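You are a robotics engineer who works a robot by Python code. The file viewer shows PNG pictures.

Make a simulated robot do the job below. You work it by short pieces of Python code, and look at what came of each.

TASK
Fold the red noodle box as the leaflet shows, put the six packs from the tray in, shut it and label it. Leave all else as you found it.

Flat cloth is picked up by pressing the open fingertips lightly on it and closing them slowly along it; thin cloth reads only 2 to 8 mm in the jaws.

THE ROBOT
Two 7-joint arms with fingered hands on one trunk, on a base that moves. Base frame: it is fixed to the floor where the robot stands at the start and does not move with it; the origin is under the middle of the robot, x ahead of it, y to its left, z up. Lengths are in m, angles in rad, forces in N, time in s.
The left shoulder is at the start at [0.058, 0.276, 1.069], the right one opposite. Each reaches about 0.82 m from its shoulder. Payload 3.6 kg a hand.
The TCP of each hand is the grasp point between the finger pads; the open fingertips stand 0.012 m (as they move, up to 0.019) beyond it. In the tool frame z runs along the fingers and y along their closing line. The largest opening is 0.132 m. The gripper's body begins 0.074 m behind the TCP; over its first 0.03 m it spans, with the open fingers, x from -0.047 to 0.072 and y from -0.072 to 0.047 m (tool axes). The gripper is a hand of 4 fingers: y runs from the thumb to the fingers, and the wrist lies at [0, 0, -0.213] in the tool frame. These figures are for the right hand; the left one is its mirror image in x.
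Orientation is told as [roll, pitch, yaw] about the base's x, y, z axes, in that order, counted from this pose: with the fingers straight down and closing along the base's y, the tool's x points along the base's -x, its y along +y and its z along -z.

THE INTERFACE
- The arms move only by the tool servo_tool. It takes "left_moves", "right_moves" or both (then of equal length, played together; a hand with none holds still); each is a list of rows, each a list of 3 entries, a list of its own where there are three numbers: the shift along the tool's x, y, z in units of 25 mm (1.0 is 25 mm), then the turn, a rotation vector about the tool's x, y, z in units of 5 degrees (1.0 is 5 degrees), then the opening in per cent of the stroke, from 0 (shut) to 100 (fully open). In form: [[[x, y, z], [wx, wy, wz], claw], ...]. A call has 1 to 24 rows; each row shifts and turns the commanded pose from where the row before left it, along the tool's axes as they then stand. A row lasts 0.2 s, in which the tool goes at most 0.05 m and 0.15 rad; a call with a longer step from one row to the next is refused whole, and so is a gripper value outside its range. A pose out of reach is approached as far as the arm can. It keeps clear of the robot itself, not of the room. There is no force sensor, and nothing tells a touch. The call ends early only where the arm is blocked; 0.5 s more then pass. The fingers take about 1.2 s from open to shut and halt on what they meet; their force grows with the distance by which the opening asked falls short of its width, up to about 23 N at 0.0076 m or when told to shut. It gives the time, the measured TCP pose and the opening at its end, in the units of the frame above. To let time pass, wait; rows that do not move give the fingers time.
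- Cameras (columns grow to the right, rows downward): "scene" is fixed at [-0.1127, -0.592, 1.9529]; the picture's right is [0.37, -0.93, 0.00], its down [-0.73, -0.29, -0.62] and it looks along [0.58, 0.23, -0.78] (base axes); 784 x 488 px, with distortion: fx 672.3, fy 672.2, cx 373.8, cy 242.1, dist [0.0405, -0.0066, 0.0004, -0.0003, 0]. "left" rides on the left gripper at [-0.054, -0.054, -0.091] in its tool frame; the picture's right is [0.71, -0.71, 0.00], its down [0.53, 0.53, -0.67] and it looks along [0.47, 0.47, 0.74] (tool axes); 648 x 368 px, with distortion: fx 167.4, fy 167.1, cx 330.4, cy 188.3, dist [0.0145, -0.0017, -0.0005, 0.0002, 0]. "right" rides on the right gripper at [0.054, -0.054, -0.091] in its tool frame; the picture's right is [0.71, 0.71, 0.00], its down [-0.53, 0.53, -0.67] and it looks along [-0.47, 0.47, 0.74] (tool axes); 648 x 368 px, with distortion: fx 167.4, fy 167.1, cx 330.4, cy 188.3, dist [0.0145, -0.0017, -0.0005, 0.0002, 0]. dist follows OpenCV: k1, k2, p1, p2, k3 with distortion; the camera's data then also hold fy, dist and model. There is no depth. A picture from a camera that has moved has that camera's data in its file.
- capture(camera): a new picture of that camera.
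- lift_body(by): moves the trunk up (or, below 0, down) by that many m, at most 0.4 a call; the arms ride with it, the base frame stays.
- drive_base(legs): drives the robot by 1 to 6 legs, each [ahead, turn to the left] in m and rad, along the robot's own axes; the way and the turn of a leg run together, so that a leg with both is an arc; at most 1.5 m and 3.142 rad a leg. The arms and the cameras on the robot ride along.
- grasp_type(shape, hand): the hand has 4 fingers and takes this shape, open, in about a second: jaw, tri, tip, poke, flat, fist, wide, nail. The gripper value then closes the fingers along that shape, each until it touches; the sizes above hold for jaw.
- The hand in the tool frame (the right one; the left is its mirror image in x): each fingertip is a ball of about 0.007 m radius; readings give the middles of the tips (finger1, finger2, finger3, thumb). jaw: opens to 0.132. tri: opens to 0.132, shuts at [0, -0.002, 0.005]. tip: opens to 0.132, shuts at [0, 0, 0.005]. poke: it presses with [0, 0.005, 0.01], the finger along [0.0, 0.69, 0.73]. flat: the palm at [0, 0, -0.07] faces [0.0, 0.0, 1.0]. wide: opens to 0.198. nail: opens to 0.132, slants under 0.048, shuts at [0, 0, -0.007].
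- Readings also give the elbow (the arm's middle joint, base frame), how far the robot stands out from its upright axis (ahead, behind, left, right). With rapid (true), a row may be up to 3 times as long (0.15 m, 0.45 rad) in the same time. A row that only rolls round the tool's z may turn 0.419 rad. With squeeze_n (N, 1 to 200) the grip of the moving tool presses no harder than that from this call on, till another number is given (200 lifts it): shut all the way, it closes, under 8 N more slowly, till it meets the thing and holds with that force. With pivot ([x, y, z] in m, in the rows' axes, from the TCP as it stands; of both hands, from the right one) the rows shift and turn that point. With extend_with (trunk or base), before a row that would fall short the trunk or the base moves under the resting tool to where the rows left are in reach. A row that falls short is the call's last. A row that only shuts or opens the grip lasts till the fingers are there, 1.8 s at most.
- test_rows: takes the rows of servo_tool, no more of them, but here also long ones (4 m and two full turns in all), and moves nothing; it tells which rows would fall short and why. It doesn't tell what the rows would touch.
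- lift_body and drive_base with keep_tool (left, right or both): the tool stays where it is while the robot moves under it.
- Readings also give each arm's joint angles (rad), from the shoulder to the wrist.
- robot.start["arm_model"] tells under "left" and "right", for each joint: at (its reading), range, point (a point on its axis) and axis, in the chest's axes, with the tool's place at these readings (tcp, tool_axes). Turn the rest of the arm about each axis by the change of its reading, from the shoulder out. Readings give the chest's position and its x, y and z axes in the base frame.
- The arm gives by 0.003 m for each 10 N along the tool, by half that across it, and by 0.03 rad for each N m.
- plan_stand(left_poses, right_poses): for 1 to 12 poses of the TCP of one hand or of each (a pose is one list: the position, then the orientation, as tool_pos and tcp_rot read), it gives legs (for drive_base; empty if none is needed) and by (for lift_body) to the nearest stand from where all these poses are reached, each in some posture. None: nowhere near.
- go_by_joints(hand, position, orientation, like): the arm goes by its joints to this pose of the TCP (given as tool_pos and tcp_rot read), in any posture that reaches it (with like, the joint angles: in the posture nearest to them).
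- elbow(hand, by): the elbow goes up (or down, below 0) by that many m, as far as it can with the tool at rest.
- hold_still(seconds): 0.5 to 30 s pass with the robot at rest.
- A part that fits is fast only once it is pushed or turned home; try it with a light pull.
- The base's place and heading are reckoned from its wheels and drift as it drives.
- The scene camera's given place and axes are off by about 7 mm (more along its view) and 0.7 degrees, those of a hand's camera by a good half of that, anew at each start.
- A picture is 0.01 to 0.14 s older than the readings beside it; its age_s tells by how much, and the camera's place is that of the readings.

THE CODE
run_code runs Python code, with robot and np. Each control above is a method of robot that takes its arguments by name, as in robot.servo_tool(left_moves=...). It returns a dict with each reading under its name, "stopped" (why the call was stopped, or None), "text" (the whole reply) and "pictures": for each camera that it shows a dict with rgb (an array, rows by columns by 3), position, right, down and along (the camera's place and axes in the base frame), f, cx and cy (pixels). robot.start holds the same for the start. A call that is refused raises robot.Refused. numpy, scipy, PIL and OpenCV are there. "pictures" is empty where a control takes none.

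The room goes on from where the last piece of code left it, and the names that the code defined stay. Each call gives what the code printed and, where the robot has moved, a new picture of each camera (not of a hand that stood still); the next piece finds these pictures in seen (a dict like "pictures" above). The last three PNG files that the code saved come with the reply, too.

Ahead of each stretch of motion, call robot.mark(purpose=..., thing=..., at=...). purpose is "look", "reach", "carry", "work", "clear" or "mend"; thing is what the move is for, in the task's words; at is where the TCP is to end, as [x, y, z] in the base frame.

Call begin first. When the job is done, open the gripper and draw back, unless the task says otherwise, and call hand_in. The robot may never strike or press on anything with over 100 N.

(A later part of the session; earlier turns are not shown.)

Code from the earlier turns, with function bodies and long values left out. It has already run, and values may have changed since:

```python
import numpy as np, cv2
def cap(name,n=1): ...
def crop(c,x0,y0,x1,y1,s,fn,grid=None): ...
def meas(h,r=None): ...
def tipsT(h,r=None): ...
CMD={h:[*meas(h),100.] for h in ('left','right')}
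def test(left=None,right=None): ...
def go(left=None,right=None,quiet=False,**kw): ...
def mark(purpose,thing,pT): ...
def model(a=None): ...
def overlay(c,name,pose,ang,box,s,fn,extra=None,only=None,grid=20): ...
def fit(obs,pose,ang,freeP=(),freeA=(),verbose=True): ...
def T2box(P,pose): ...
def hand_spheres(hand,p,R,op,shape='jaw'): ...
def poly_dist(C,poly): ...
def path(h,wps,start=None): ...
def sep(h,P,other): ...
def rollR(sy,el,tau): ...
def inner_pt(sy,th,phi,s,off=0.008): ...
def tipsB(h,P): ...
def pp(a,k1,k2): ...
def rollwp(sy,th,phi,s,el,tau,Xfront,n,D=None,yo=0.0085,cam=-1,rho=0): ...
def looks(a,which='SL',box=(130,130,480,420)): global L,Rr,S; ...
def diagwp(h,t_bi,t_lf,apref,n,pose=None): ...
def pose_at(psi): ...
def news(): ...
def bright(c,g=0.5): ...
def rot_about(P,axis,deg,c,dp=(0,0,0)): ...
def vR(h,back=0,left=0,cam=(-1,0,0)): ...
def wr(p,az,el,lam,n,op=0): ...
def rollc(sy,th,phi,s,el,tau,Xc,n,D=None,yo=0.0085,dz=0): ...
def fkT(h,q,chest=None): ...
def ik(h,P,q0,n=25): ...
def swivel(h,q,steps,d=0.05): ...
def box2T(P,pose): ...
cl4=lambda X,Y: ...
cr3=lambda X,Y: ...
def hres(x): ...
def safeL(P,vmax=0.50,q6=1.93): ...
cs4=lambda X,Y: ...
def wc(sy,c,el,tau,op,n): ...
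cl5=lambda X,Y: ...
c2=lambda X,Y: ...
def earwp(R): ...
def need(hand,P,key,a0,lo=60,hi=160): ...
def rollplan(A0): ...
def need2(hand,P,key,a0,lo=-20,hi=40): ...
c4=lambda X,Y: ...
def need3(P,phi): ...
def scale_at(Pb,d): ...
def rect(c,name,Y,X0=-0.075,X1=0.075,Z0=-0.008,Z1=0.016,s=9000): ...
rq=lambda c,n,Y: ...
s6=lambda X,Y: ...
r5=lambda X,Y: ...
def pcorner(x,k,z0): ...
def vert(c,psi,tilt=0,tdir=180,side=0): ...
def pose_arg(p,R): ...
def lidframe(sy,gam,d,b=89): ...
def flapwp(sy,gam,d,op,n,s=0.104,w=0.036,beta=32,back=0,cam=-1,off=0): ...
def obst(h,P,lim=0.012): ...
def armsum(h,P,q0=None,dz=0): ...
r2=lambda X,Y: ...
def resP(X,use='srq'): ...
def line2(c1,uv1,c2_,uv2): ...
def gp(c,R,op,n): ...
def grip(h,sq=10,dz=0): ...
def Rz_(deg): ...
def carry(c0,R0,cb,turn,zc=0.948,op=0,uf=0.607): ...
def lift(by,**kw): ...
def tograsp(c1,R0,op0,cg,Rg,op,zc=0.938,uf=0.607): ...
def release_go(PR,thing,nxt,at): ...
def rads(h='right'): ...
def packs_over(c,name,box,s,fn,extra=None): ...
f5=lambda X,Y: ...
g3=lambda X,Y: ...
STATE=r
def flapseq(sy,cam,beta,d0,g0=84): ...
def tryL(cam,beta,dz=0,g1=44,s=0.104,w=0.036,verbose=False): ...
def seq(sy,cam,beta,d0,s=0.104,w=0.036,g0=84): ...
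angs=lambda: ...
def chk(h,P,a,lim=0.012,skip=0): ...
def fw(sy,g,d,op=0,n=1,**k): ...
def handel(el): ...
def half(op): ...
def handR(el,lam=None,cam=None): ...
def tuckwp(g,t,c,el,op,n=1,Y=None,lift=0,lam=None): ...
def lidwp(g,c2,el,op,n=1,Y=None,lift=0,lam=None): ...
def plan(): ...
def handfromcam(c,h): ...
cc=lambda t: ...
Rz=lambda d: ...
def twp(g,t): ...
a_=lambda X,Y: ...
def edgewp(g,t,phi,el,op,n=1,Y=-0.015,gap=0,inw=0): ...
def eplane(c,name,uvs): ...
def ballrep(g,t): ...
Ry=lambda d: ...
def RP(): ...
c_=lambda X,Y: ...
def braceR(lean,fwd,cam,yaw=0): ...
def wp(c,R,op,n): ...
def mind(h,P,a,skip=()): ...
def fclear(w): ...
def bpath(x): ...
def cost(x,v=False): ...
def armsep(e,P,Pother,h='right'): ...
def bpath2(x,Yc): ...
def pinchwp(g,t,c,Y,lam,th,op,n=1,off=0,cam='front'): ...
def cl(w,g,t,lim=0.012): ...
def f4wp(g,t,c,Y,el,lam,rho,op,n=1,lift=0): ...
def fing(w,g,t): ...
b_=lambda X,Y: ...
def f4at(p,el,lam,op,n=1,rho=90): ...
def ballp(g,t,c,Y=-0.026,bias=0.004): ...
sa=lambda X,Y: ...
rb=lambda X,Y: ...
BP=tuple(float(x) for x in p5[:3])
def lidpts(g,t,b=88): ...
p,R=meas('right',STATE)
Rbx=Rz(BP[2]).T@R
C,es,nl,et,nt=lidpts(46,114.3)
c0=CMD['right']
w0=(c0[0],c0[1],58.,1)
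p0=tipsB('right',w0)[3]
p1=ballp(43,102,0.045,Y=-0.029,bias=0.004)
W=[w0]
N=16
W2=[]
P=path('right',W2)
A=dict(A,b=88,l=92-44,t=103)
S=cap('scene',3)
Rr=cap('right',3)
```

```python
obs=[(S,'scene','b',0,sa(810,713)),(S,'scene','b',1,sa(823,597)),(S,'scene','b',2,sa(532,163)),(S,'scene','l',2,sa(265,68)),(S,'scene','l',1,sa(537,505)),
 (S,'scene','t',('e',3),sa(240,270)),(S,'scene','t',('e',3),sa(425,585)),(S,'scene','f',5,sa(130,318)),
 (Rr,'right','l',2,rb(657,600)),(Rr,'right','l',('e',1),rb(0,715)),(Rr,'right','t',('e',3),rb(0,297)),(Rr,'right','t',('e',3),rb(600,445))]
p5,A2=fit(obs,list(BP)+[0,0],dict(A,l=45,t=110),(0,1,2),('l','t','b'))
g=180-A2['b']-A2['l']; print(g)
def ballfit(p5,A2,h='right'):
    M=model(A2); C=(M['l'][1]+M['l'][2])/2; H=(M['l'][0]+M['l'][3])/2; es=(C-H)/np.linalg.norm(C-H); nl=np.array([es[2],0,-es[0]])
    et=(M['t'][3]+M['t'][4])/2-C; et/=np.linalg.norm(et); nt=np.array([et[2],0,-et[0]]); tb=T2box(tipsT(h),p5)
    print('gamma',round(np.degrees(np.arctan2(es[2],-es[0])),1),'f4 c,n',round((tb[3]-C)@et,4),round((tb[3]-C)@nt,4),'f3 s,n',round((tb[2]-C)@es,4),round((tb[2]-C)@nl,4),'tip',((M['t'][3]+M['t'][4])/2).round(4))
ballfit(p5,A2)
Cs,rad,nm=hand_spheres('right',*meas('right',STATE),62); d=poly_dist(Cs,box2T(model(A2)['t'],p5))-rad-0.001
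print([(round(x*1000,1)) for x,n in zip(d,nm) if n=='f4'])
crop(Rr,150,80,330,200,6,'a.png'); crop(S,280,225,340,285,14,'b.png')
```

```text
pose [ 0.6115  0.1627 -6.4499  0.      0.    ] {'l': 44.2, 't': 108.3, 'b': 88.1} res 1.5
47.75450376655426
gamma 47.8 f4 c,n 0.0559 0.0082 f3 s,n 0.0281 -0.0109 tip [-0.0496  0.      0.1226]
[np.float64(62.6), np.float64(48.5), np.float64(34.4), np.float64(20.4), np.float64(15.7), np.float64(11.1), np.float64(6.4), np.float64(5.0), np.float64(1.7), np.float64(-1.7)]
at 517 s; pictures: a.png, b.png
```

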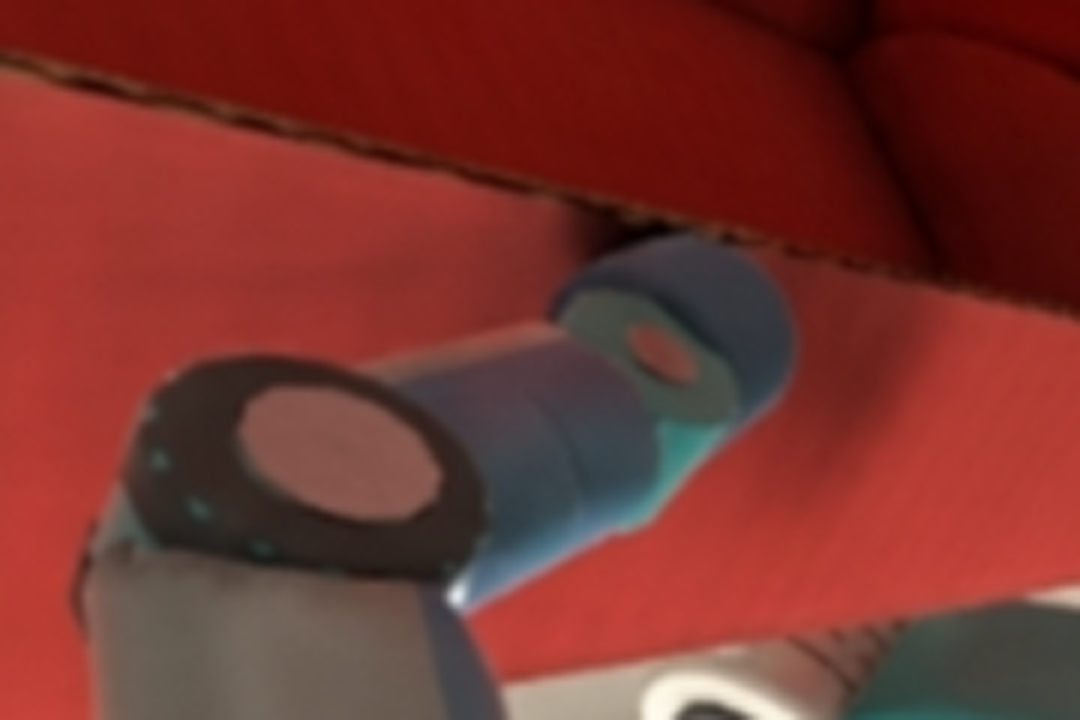

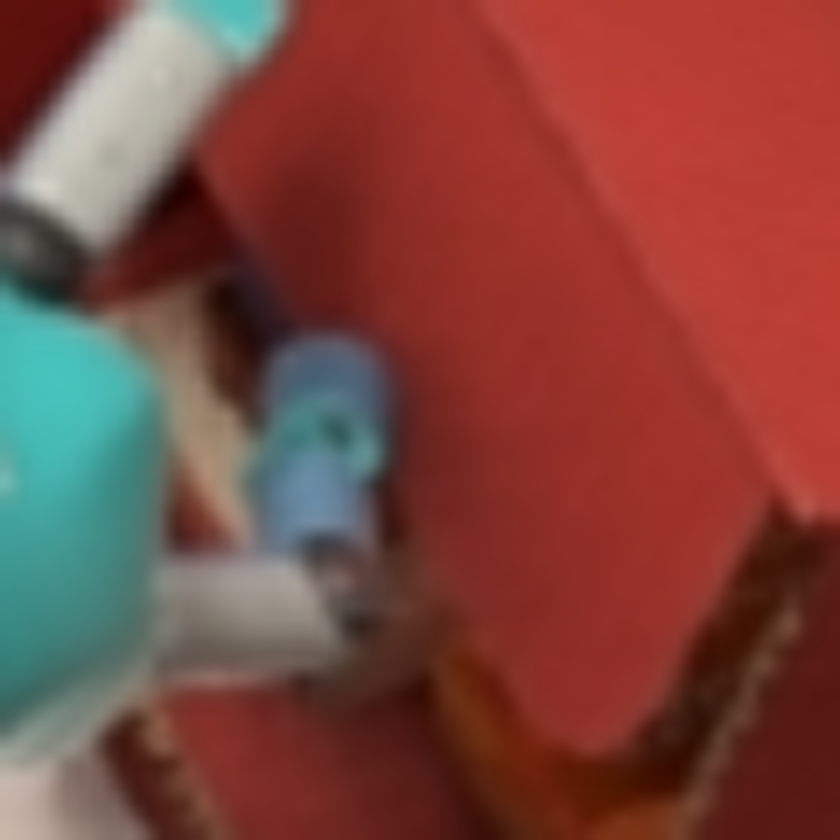

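```python
Hh=lidframe(1,0,90,88)[0]
def polar(d,a,Y=-0.027): return Hh+np.array([-d*np.cos(np.radians(a)),Y,d*np.sin(np.radians(a))])
def span_el(p4,g,op,n3=0.0075):
    D=(0.007+0.066*op/100)*np.sqrt(2); C,es,nl,_,_=lidpts(g,90)
    dn=n3-(p4-C)@nl; ds=-np.sqrt(D*D-dn*dn); d=ds*es+dn*nl; return np.degrees(np.arctan2(d[0],d[2])),-((p4-C)@es+ds)
p0=tipsB('right',CMD['right'])[3]; p1=polar(0.158,30.5); print(p0.round(4),p1.round(4))
el1,c2=span_el(p1,47,72); print(el1,c2)
rho0=90*(1-9/16); el0=39-3*9/16; lam0=47-2*9/16
W=[];N=12
for i in range(1,N+1):
    s=i/N
    W.append(f4at(p0+(p1-p0)*min(1,i/3),el0+(el1-el0)*s**1.25,lam0+(45-lam0)*s,62+10*min(1,i/5),1,rho=rho0*(1-min(1,i/9))))
for w in W: print(fing(w,50,95),cl(w,50,95,0.01))
P=path('right',W); armsum('right',P); print(len(P),[sep('right',p,CMD['left']) for p in P[::3]]); print(sep('right',P[-1],CMD['left']))
```

```text
[-0.0532 -0.029   0.1306] [-0.0558 -0.027   0.1472]
94.21264468595076 0.053090759408051844
({'f1': 46, 'f2': 58, 'f3': 22, 'f4': -8, 'cam': 70, 'body': 56}, [(0.102, 0.034), (0.048, 0.067), (0.005, 0.03), (0.059, -0.003)]) {}
({'f1': 47, 'f2': 63, 'f3': 21, 'f4': -8, 'cam': 74, 'body': 61}, [(0.093, 0.044), (0.033, 0.072), (-0.005, 0.029), (0.056, 0.001)]) {}
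({'f1': 50, 'f2': 66, 'f3': 20, 'f4': -4, 'cam': 79, 'body': 65}, [(0.083, 0.054), (0.016, 0.074), (-0.014, 0.026), (0.052, 0.006)]) {}
({'f1': 51, 'f2': 62, 'f3': 16, 'f4': -4, 'cam': 82, 'body': 62}, [(0.074, 0.058), (0.003, 0.07), (-0.019, 0.017), (0.052, 0.006)]) {}
({'f1': 53, 'f2': 56, 'f3': 13, 'f4': -4, 'cam': 85, 'body': 59}, [(0.065, 0.062), (-0.01, 0.063), (-0.023, 0.007), (0.052, 0.006)]) {}
({'f1': 53, 'f2': 48, 'f3': 12, 'f4': -4, 'cam': 87, 'body': 52}, [(0.054, 0.062), (-0.021, 0.053), (-0.023, -0.003), (0.052, 0.006)]) {}
({'f1': 51, 'f2': 41, 'f3': 12, 'f4': -4, 'cam': 90, 'body': 45}, [(0.044, 0.06), (-0.03, 0.04), (-0.022, -0.014), (0.052, 0.006)]) {}
({'f1': 48, 'f2': 35, 'f3': 9, 'f4': -4, 'cam': 91, 'body': 37}, [(0.033, 0.057), (-0.037, 0.026), (-0.018, -0.025), (0.052, 0.006)]) {'l': 'f3 9'}
({'f1': 43, 'f2': 32, 'f3': 5, 'f4': -4, 'cam': 91, 'body': 30}, [(0.023, 0.052), (-0.042, 0.011), (-0.013, -0.035), (0.052, 0.006)]) {'l': 'f3 5'}
({'f1': 40, 'f2': 31, 'f3': 2, 'f4': -4, 'cam': 89, 'body': 25}, [(0.019, 0.049), (-0.042, 0.002), (-0.009, -0.042), (0.052, 0.006)]) {'l': 'f3 2'}
({'f1': 37, 'f2': 30, 'f3': -3, 'f4': -4, 'cam': 85, 'body': 21}, [(0.015, 0.045), (-0.041, -0.008), (-0.004, -0.047), (0.052, 0.006)]) {'l': 'f3 -3'}
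({'f1': 33, 'f2': 30, 'f3': -8, 'f4': -4, 'cam': 80, 'body': 17}, [(0.011, 0.041), (-0.039, -0.017), (0.002, -0.053), (0.052, 0.006)]) {'l': 'f3 -8'}
right 17 q min [ 0.7   0.45 -1.42  1.9  -0.21 -1.3   0.38] max [ 0.77  0.47 -0.78  2.26  1.06 -1.17  0.73] elbow v -0.254 -0.238 cab 0.251 end [ 0.72  0.46 -0.78  1.9   1.06 -1.17  0.68] [ 0.5  -0.25  1.08]
17 [0.106, 0.089, 0.073, 0.061, 0.054, 0.047]
0.043
at 517 s; pictures: none, as the robot has not moved
```

```python
W=[];N=15
for i in range(1,N+1):
    s=i/N
    W.append(f4at(p0+(p1-p0)*min(1,i/4),el0+(el1-el0)*s**1.12,lam0+(45-lam0)*s,62+10*min(1,i/6),1,rho=rho0*(1-min(1,i/13))))
print([(fing(w,50,95)[0]['f3']) for w in W])
P=path('right',W); print(len(P))
mark('work','lid of the noodle box',P[-1][0])
r=go(None,P)
ballrep(47,96); print(STATE['right_fingertips'])
A=dict(A,b=88,l=92-47,t=96)
S=cap('scene',3); Rr=cap('right',3)
overlay(S,'scene',BP,A,(240,170,430,330),5.5,'s.png',extra=tipsT('right')); overlay(Rr,'right',BP,A,(140,0,500,300),3.4,'r.png',extra=tipsT('right'))
```

```text
[21, 20, 19, 19, 15, 13, 11, 12, 11, 10, 7, 4, -1, -4, -8]
15
left p [0.7484 0.1572 0.9002] z [ 0.21 -0.52 -0.83] y [ 0.83  0.54 -0.12] open 0.1058 elb [0.427 0.36  1.087] q [ 0.84  0.02 -0.39  0.91  0.83 -1.23  0.92]
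right p [0.597  0.1617 1.018 ] z [ 0.02  0.71 -0.71] y [0.79 0.42 0.45] open 0.0949 elb [ 0.499 -0.247  1.08 ] q [ 0.72  0.46 -0.78  1.9   1.06 -1.18  0.68]
chest [0.195 0.081 1.277] t 520.1
right joints allow a turn about the tool's z of [2.793, -6.283]
 err right [1.1 1.3 0.7] [-0.1  0.1  0.3]
ball c,n 0.0444 0.0083 [-0.056  -0.0271  0.1471] back ball s,n -0.053 0.0084
[[0.0543, -0.0005, 0.0053], [0.0002, 0.0539, 0.0059], [-0.0541, -0.0002, 0.0051], [-0.0002, -0.0564, 0.0047]]
at 520 s; pictures: scene, right, s.png, r.png
```

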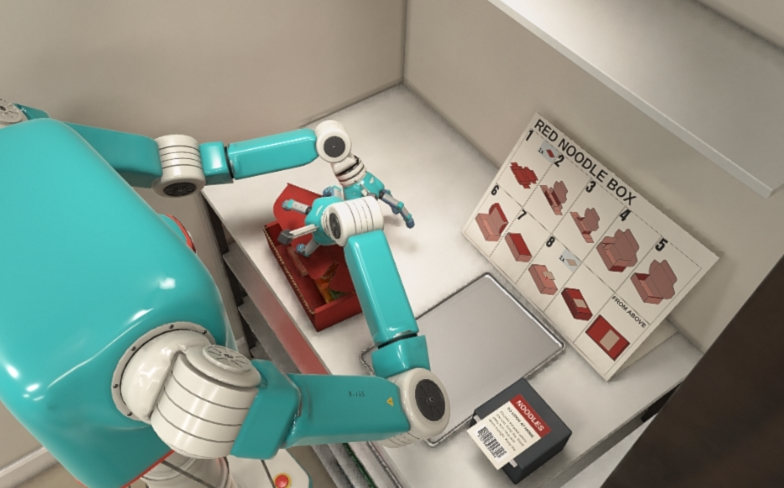

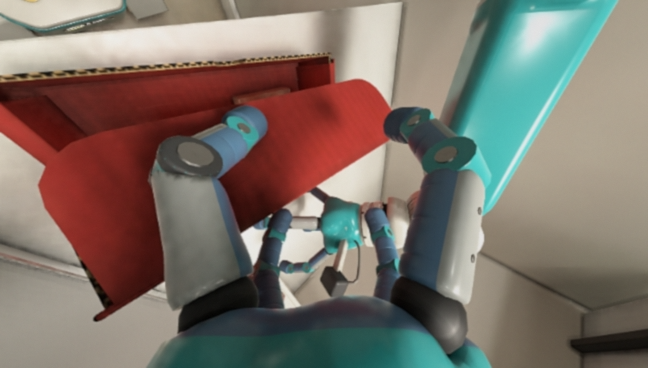

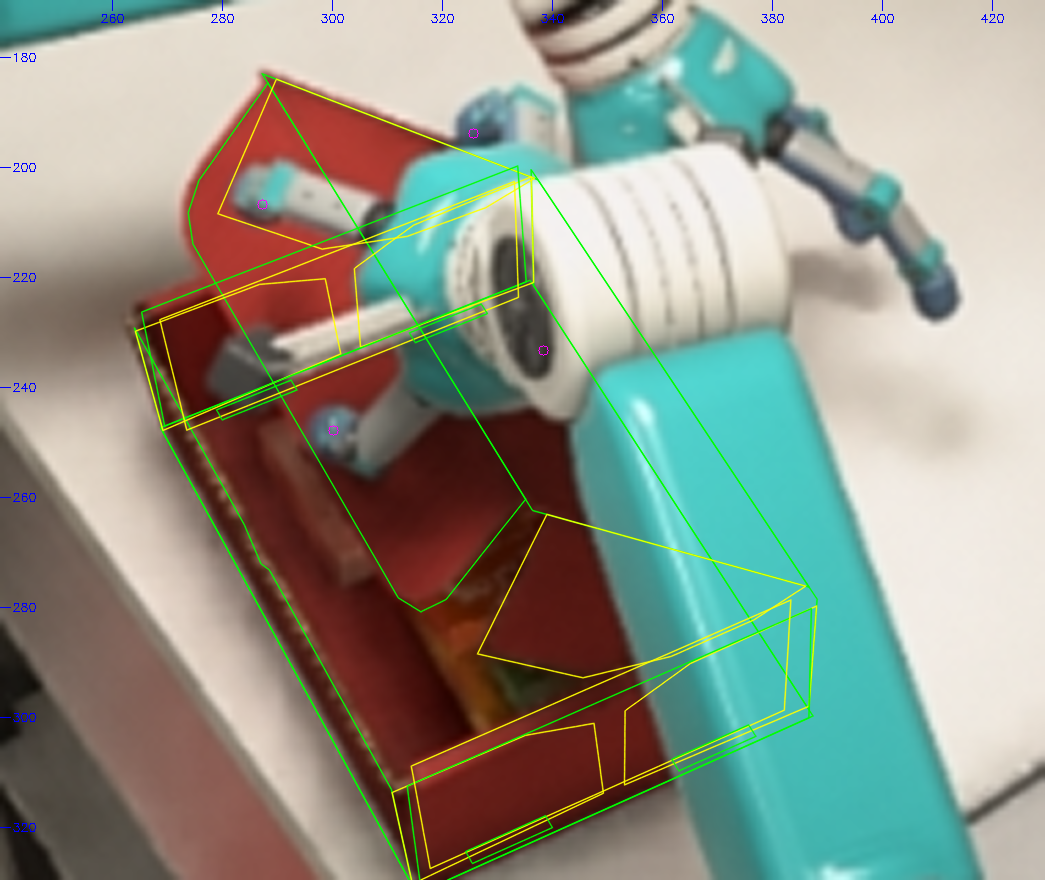

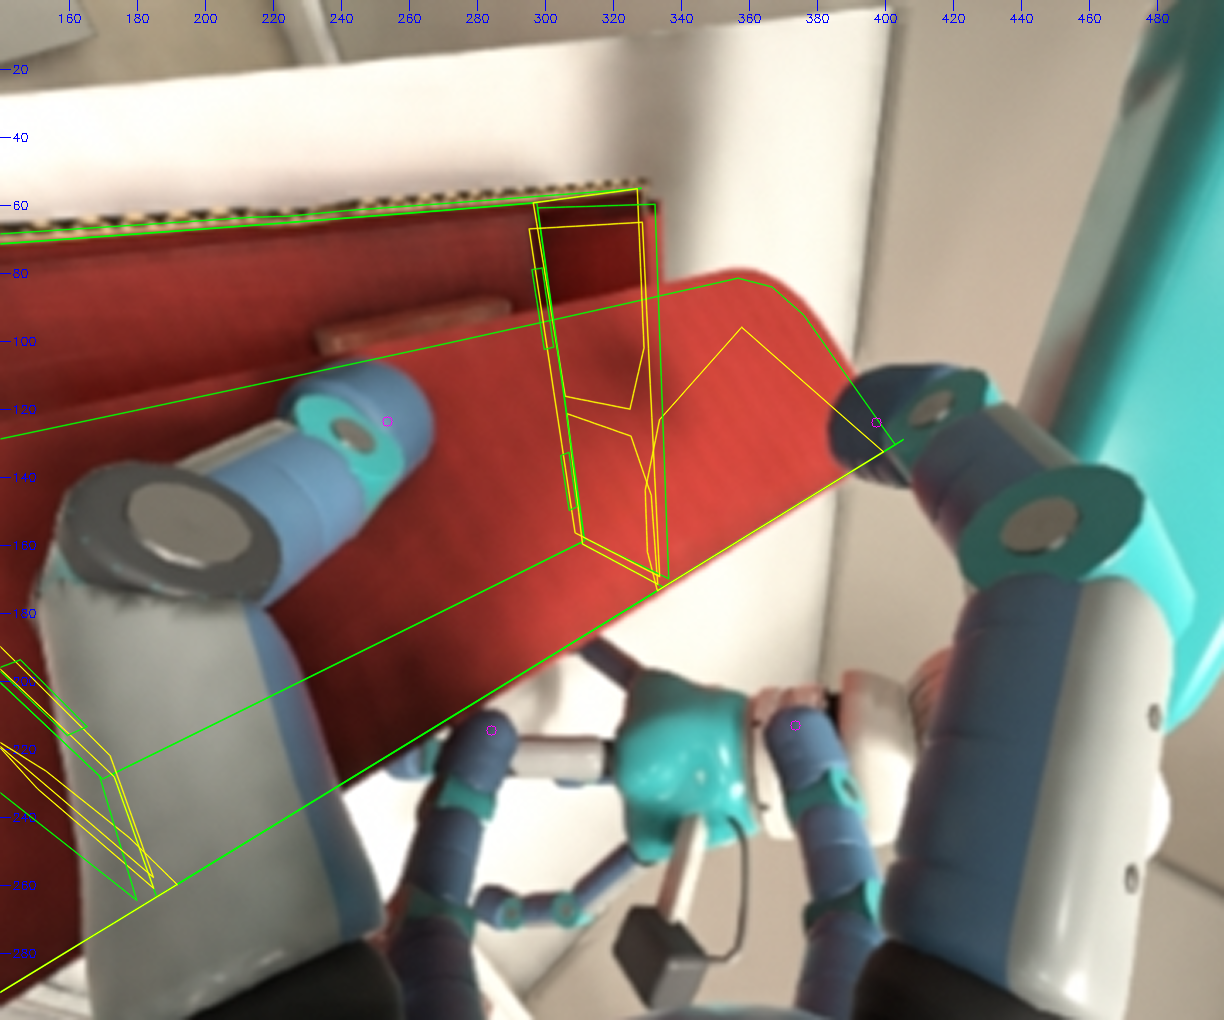

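```python
def spanwp(g,t,c,op=72,lam=45,Y=-0.027,n4=0.007,n3=0.0075,n=1):
    p4=ballp(g,t,c,Y=Y,bias=0.0065-n4); el,c2=span_el(p4,g,op,n3); return f4at(p4,el,lam,op,n,rho=0),el,c2
W=[]
for s in np.linspace(0,1,8)[1:]:
    g=47-(47-27)*s; t=96+(104-96)*s; c=0.044-0.008*s
    w,el,c2=spanwp(g,t,c); W.append(w); C,es,nl,et,nt=lidpts(g,t)
    print(round(g,1),round(el),round(c2,3),(C+0.0614*et).round(3),fing(w,g,t)[0],cl(w,g,t,0.012),sep('right',w[:3],CMD['left']))
P=path('right',W); armsum('right',P)
mark('work','lid of the noodle box',P[-1][0])
r=go(None,P)
ballrep(27,104); print(STATE['right_fingertips'])
A=dict(A,b=88,l=92-27,t=104)
S=cap('scene',3); Rr=cap('right',3)
overlay(S,'scene',BP,A,(240,170,430,340),5.5,'s.png',extra=tipsT('right')); overlay(Rr,'right',BP,A,(0,0,440,300),3,'r.png',extra=tipsT('right'))
```

```text
44.1 93 0.056 [-0.063  0.     0.121] {'f1': 30, 'f2': 38, 'f3': -3, 'f4': -2, 'cam': 78, 'body': 21} {'l': 'f3 -3'} 0.045
41.3 91 0.058 [-0.064  0.     0.113] {'f1': 28, 'f2': 38, 'f3': -3, 'f4': -2, 'cam': 76, 'body': 21} {'l': 'f3 -3'} 0.048
38.4 89 0.06 [-0.065  0.     0.105] {'f1': 26, 'f2': 39, 'f3': -3, 'f4': -2, 'cam': 75, 'body': 20} {'l': 'f3 -3'} 0.051
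35.6 88 0.061 [-0.066  0.     0.097] {'f1': 25, 'f2': 40, 'f3': -3, 'f4': -2, 'cam': 74, 'body': 21} {'l': 'f3 -3'} 0.054
32.7 86 0.062 [-0.066  0.     0.09 ] {'f1': 24, 'f2': 40, 'f3': -3, 'f4': -1, 'cam': 73, 'body': 21} {'l': 'f3 -3'} 0.056
29.9 84 0.064 [-0.066  0.     0.082] {'f1': 22, 'f2': 41, 'f3': -3, 'f4': -1, 'cam': 72, 'body': 21} {'l': 'f3 -3'} 0.059
27.0 82 0.065 [-0.065  0.     0.074] {'f1': 21, 'f2': 42, 'f3': -3, 'f4': -1, 'cam': 71, 'body': 22} {'l': 'f3 -3'} 0.059
right 7 q min [ 0.62  0.45 -0.9   1.91  0.74 -1.16  0.67] max [ 0.7   0.46 -0.8   1.99  1.03 -1.1   0.68] elbow v -0.258 -0.252 cab 0.248 end [ 0.62  0.45 -0.9   1.99  0.74 -1.1   0.68] [ 0.48 -0.26  1.06]
left p [0.7481 0.1574 0.9007] z [ 0.22 -0.52 -0.82] y [ 0.83  0.54 -0.13] open 0.1063 elb [0.427 0.36  1.087] q [ 0.84  0.02 -0.39  0.91  0.83 -1.23  0.91]
right p [0.5785 0.1635 0.9814] z [ 0.18  0.69 -0.7 ] y [0.68 0.42 0.6 ] open 0.0943 elb [ 0.479 -0.257  1.058] q [ 0.62  0.45 -0.9   2.    0.73 -1.11  0.69]
chest [0.194 0.081 1.277] t 522.0
right joints allow a turn about the tool's z of [2.269, -6.283]
 err right [-0.1  1.2  2.6] [ 0.1 -0.3 -0.2]
ball c,n 0.0346 0.0079 [-0.067  -0.0262  0.1023] back ball s,n -0.0619 0.0097
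[[0.0543, -0.0005, 0.0053], [0.0002, 0.0539, 0.0059], [-0.0522, 0.0001, 0.0054], [-0.0003, -0.0556, 0.0051]]
at 522 s; pictures: scene, right, s.png, r.png
```

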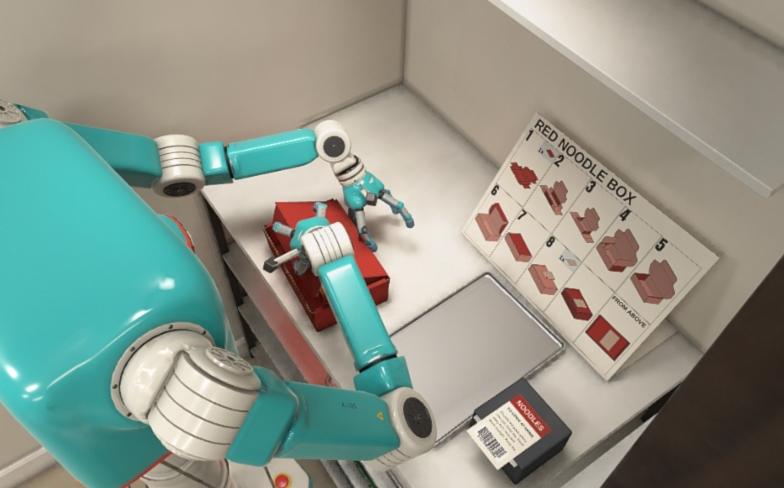

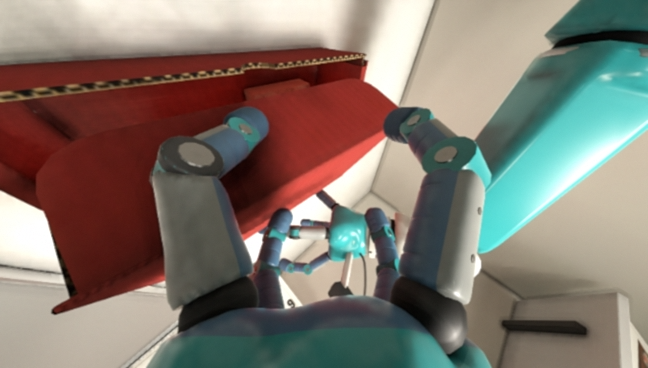

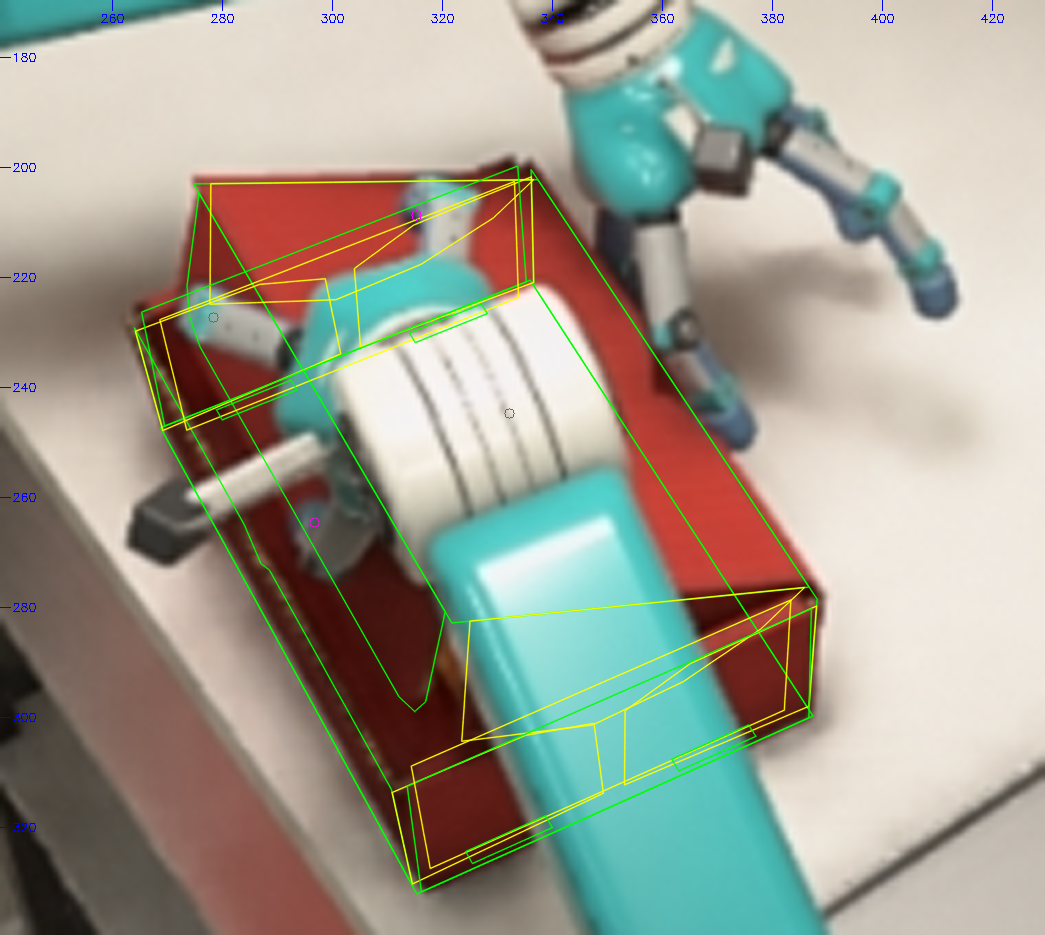

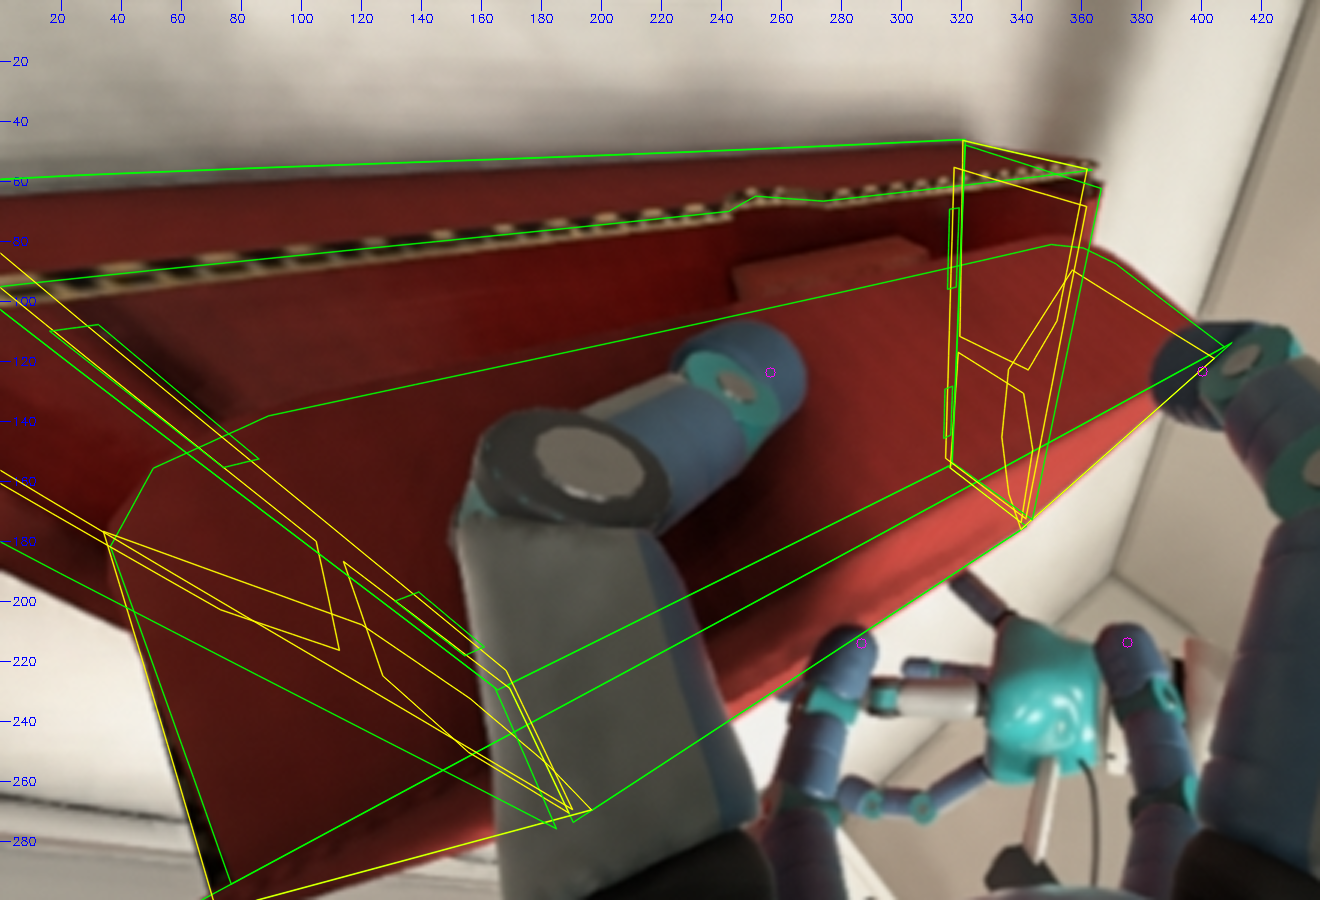

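```python
W=[]
for s in np.linspace(0,1,5)[1:]:
    g=27-(27-16.5)*s; t=104-4*s; c=0.036-0.011*s
    w,el,c2=spanwp(g,t,c); W.append(w); C,es,nl,et,nt=lidpts(g,t)
    print(round(g,1),round(el),round(c2,3),(C+0.0614*et).round(3),fing(w,g,t)[0],cl(w,g,t,0.015),sep('right',w[:3],CMD['left']))
P=path('right',W); armsum('right',P)
mark('work','lid of the noodle box',P[-1][0])
r=go(None,P)
ballrep(17.5,100); print(STATE['right_fingertips'])
A=dict(A,b=88,l=92-17.5,t=100)
S=cap('scene',3); Rr=cap('right',3)
overlay(S,'scene',BP,A,(240,170,430,340),5.5,'s.png',extra=tipsT('right')); overlay(Rr,'right',BP,A,(0,0,440,300),3,'r.png',extra=tipsT('right'))
```

```text
24.4 82 0.066 [-0.067  0.     0.068] {'f1': 22, 'f2': 43, 'f3': -3, 'f4': -1, 'cam': 71, 'body': 25} {'l': 'f3 -3'} 0.06
21.8 82 0.066 [-0.068  0.     0.061] {'f1': 23, 'f2': 44, 'f3': -3, 'f4': -1, 'cam': 72, 'body': 27} {'l': 'f3 -3'} 0.061
19.1 81 0.067 [-0.068  0.     0.055] {'f1': 24, 'f2': 45, 'f3': -2, 'f4': -1, 'cam': 73, 'body': 30} {'l': 'f3 -2'} 0.062
16.5 81 0.067 [-0.069  0.     0.048] {'f1': 25, 'f2': 46, 'f3': -2, 'f4': -1, 'cam': 74, 'body': 32} {'f': 'f4 14', 'l': 'f3 -2'} 0.063
right 4 q min [ 0.59  0.45 -0.92  1.98  0.69 -1.09  0.67] max [ 0.61  0.45 -0.9   1.99  0.73 -1.07  0.68] elbow v -0.259 -0.258 cab 0.248 end [ 0.59  0.45 -0.92  1.98  0.69 -1.07  0.67] [ 0.47 -0.26  1.05]
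left p [0.7481 0.1574 0.9005] z [ 0.22 -0.52 -0.82] y [ 0.83  0.54 -0.12] open 0.1059 elb [0.427 0.36  1.087] q [ 0.84  0.02 -0.39  0.91  0.83 -1.23  0.92]
right p [0.5735 0.1637 0.9679] z [ 0.2   0.69 -0.7 ] y [0.66 0.43 0.61] open 0.094 elb [ 0.467 -0.256  1.05 ] q [ 0.59  0.44 -0.92  2.    0.68 -1.08  0.68]
chest [0.194 0.081 1.277] t 523.1
right joints allow a turn about the tool's z of [2.269, -5.934]
 err right [0.6 0.8 4.1] [-0.  -0.6  0.1]
ball c,n 0.0231 0.0059 [-0.0697 -0.0268  0.0893] back ball s,n -0.0661 0.0099
[[0.0543, -0.0005, 0.0053], [0.0002, 0.0539, 0.0059], [-0.0539, -0.0001, 0.0063], [-0.0007, -0.054, 0.0042]]
at 523 s; pictures: scene, right, s.png, r.png
```

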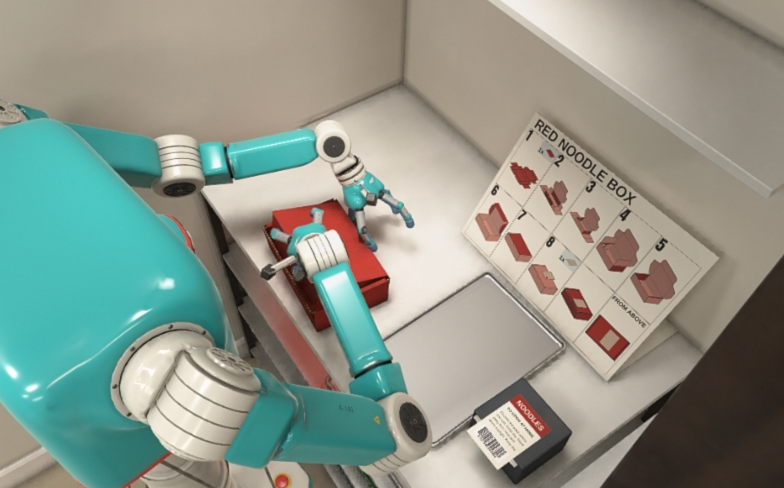

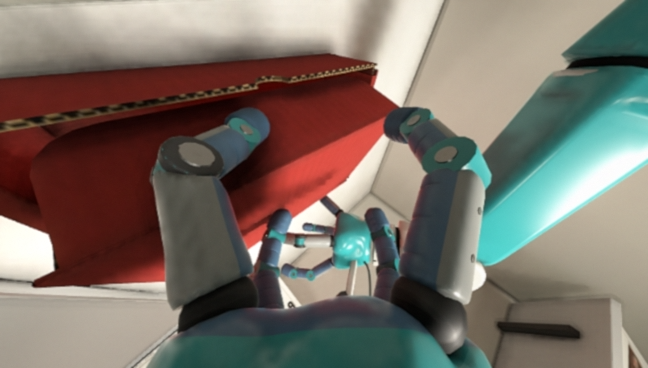

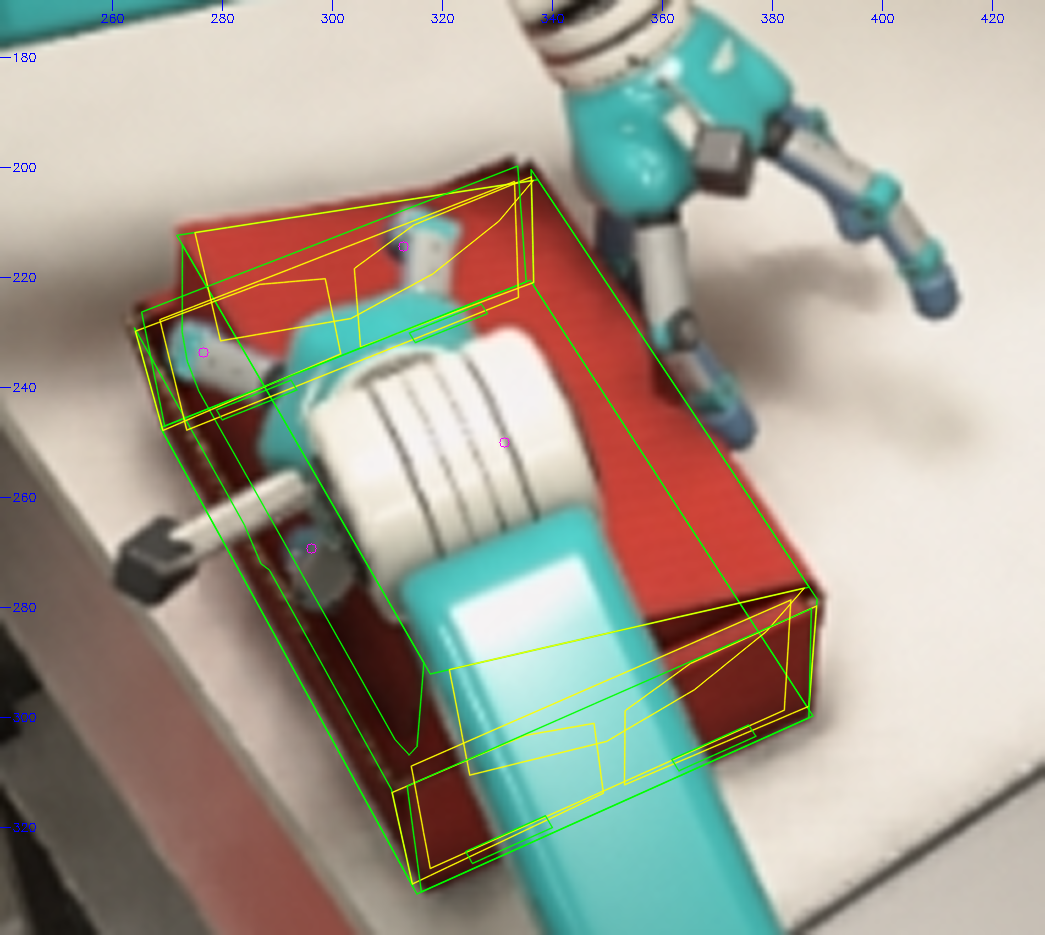

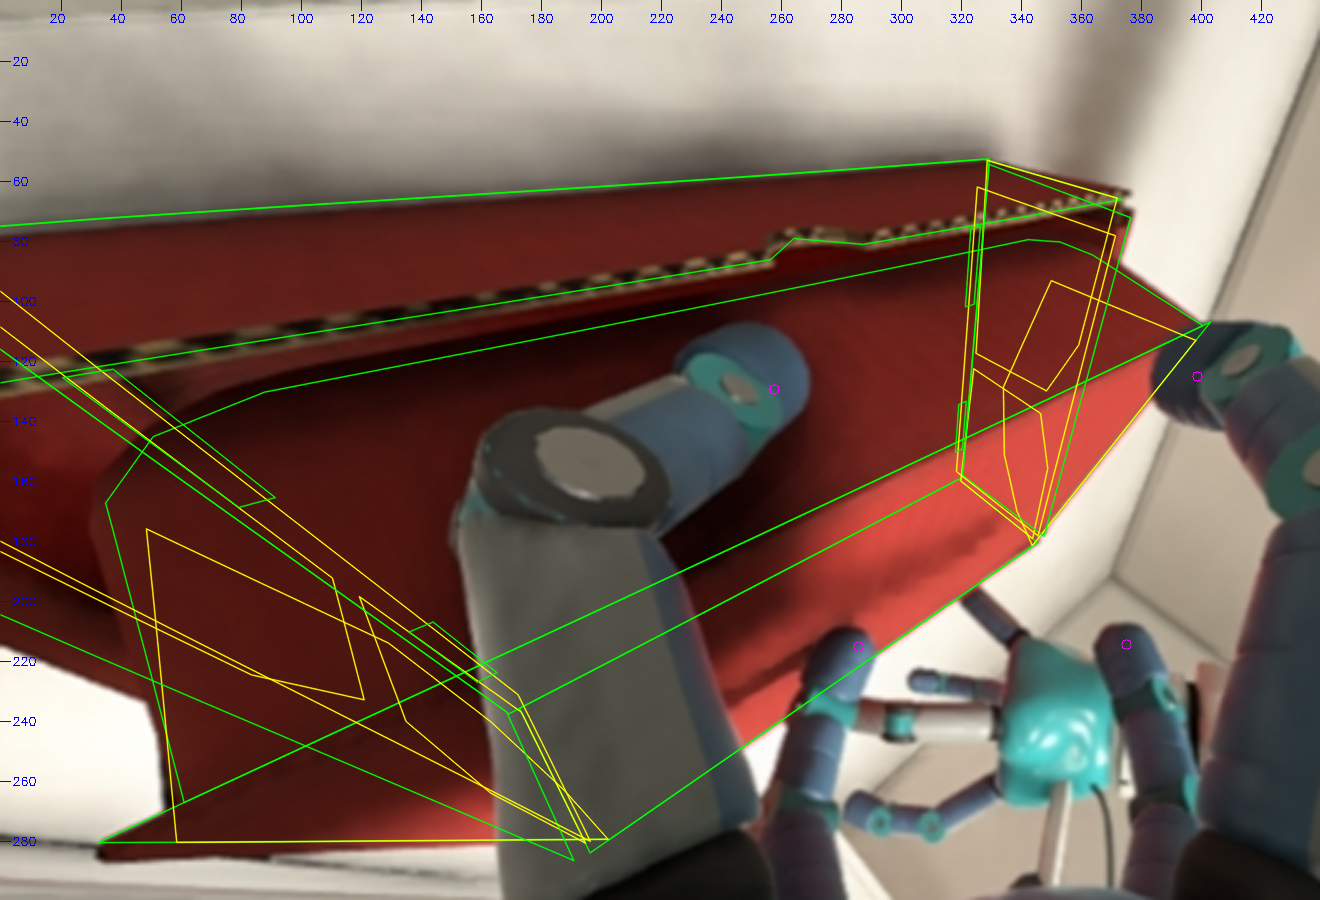

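```python
def f3wp(g,c2,el,op,lam=45,Y=-0.027,n3=0.0075,n=1):
    C,es,nl,_,_=lidpts(g,90); p3=C-c2*es+n3*nl+[0,Y,0]; D=(0.007+0.066*op/100)*np.sqrt(2); e=np.radians(el)
    return f4at(p3-D*np.array([np.sin(e),0,np.cos(e)]),el,lam,op,n,rho=0)
W=[]
for g,el,op in [(15.5,82,77),(14.5,85,82),(12.5,90,84),(10,95,84),(7,99,84)]:
    w=f3wp(g,0.066,el,op); W.append(w); ga=g+2.5; C=lidpts(ga,90)[0]; t=ga+np.degrees(np.arccos((C[0]+0.080)/0.0614))
    print(g,round(t),tipsB('right',w)[3].round(3),fing(w,ga,t)[0],cl(w,ga,t,0.015),sep('right',w[:3],CMD['left']))
P=path('right',W); armsum('right',P)
mark('work','lid of the noodle box',P[-1][0])
r=go(None,P)
ballrep(9,92); print(STATE['right_fingertips'])
A=dict(A,b=88,l=92-9,t=87)
S=cap('scene',3); Rr=cap('right',3)
overlay(S,'scene',BP,A,(240,170,430,340),5.5,'s.png',extra=tipsT('right')); overlay(Rr,'right',BP,A,(0,0,440,300),3,'r.png',extra=tipsT('right'))
```

```text
15.5 89 [-0.078 -0.027  0.085] {'f1': 29, 'f2': 45, 'f3': -6, 'f4': -2, 'cam': 76, 'body': 29} {'f': 'f4 12', 'l': 'f3 -6'} 0.063
14.5 89 [-0.083 -0.027  0.087] {'f1': 37, 'f2': 50, 'f3': -6, 'f4': 5, 'cam': 81, 'body': 35} {'f': 'f4 14', 'l': 'f3 -6'} 0.06
12.5 89 [-0.086 -0.027  0.092] {'f1': 44, 'f2': 54, 'f3': -6, 'f4': 10, 'cam': 86, 'body': 43} {'l': 'f3 -6'} 0.056
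10 88 [-0.087 -0.027  0.096] {'f1': 51, 'f2': 56, 'f3': -6, 'f4': 13, 'cam': 93, 'body': 52} {'l': 'f3 -6'} 0.051
7 86 [-0.087 -0.027  0.098] {'f1': 59, 'f2': 56, 'f3': -6, 'f4': 14, 'cam': 99, 'body': 59} {'l': 'f3 -6'} 0.047
right 5 q min [ 0.59  0.43 -0.92  1.84  0.7  -1.09  0.64] max [ 0.63  0.44 -0.84  1.98  1.06 -1.08  0.69] elbow v -0.257 -0.25 cab 0.25 end [ 0.63  0.43 -0.84  1.84  1.06 -1.09  0.64] [ 0.48 -0.25  1.06]
left p [0.7478 0.1565 0.9011] z [ 0.21 -0.52 -0.83] y [ 0.83  0.54 -0.13] open 0.1064 elb [0.427 0.361 1.085] q [ 0.84  0.02 -0.39  0.92  0.83 -1.23  0.91]
right p [0.5746 0.168  0.97  ] z [-0.03  0.71 -0.7 ] y [0.82 0.41 0.39] open 0.1128 elb [ 0.482 -0.249  1.061] q [ 0.64  0.43 -0.84  1.85  1.05 -1.1   0.64]
chest [0.195 0.081 1.277] t 524.6
right joints allow a turn about the tool's z of [2.793, -6.283]
 err right [1.3 1.2 2.1] [-0.2 -0.6  0.2]
ball c,n -0.0073 0.0209 [-0.0857 -0.026   0.0999] back ball s,n -0.07 0.0063
[[0.0625, -0.0006, 0.0047], [0.0005, 0.0621, 0.0056], [-0.0659, 0.0006, 0.0045], [-0.0001, -0.0624, 0.0049]]
at 525 s; pictures: scene, right, s.png, r.png
```

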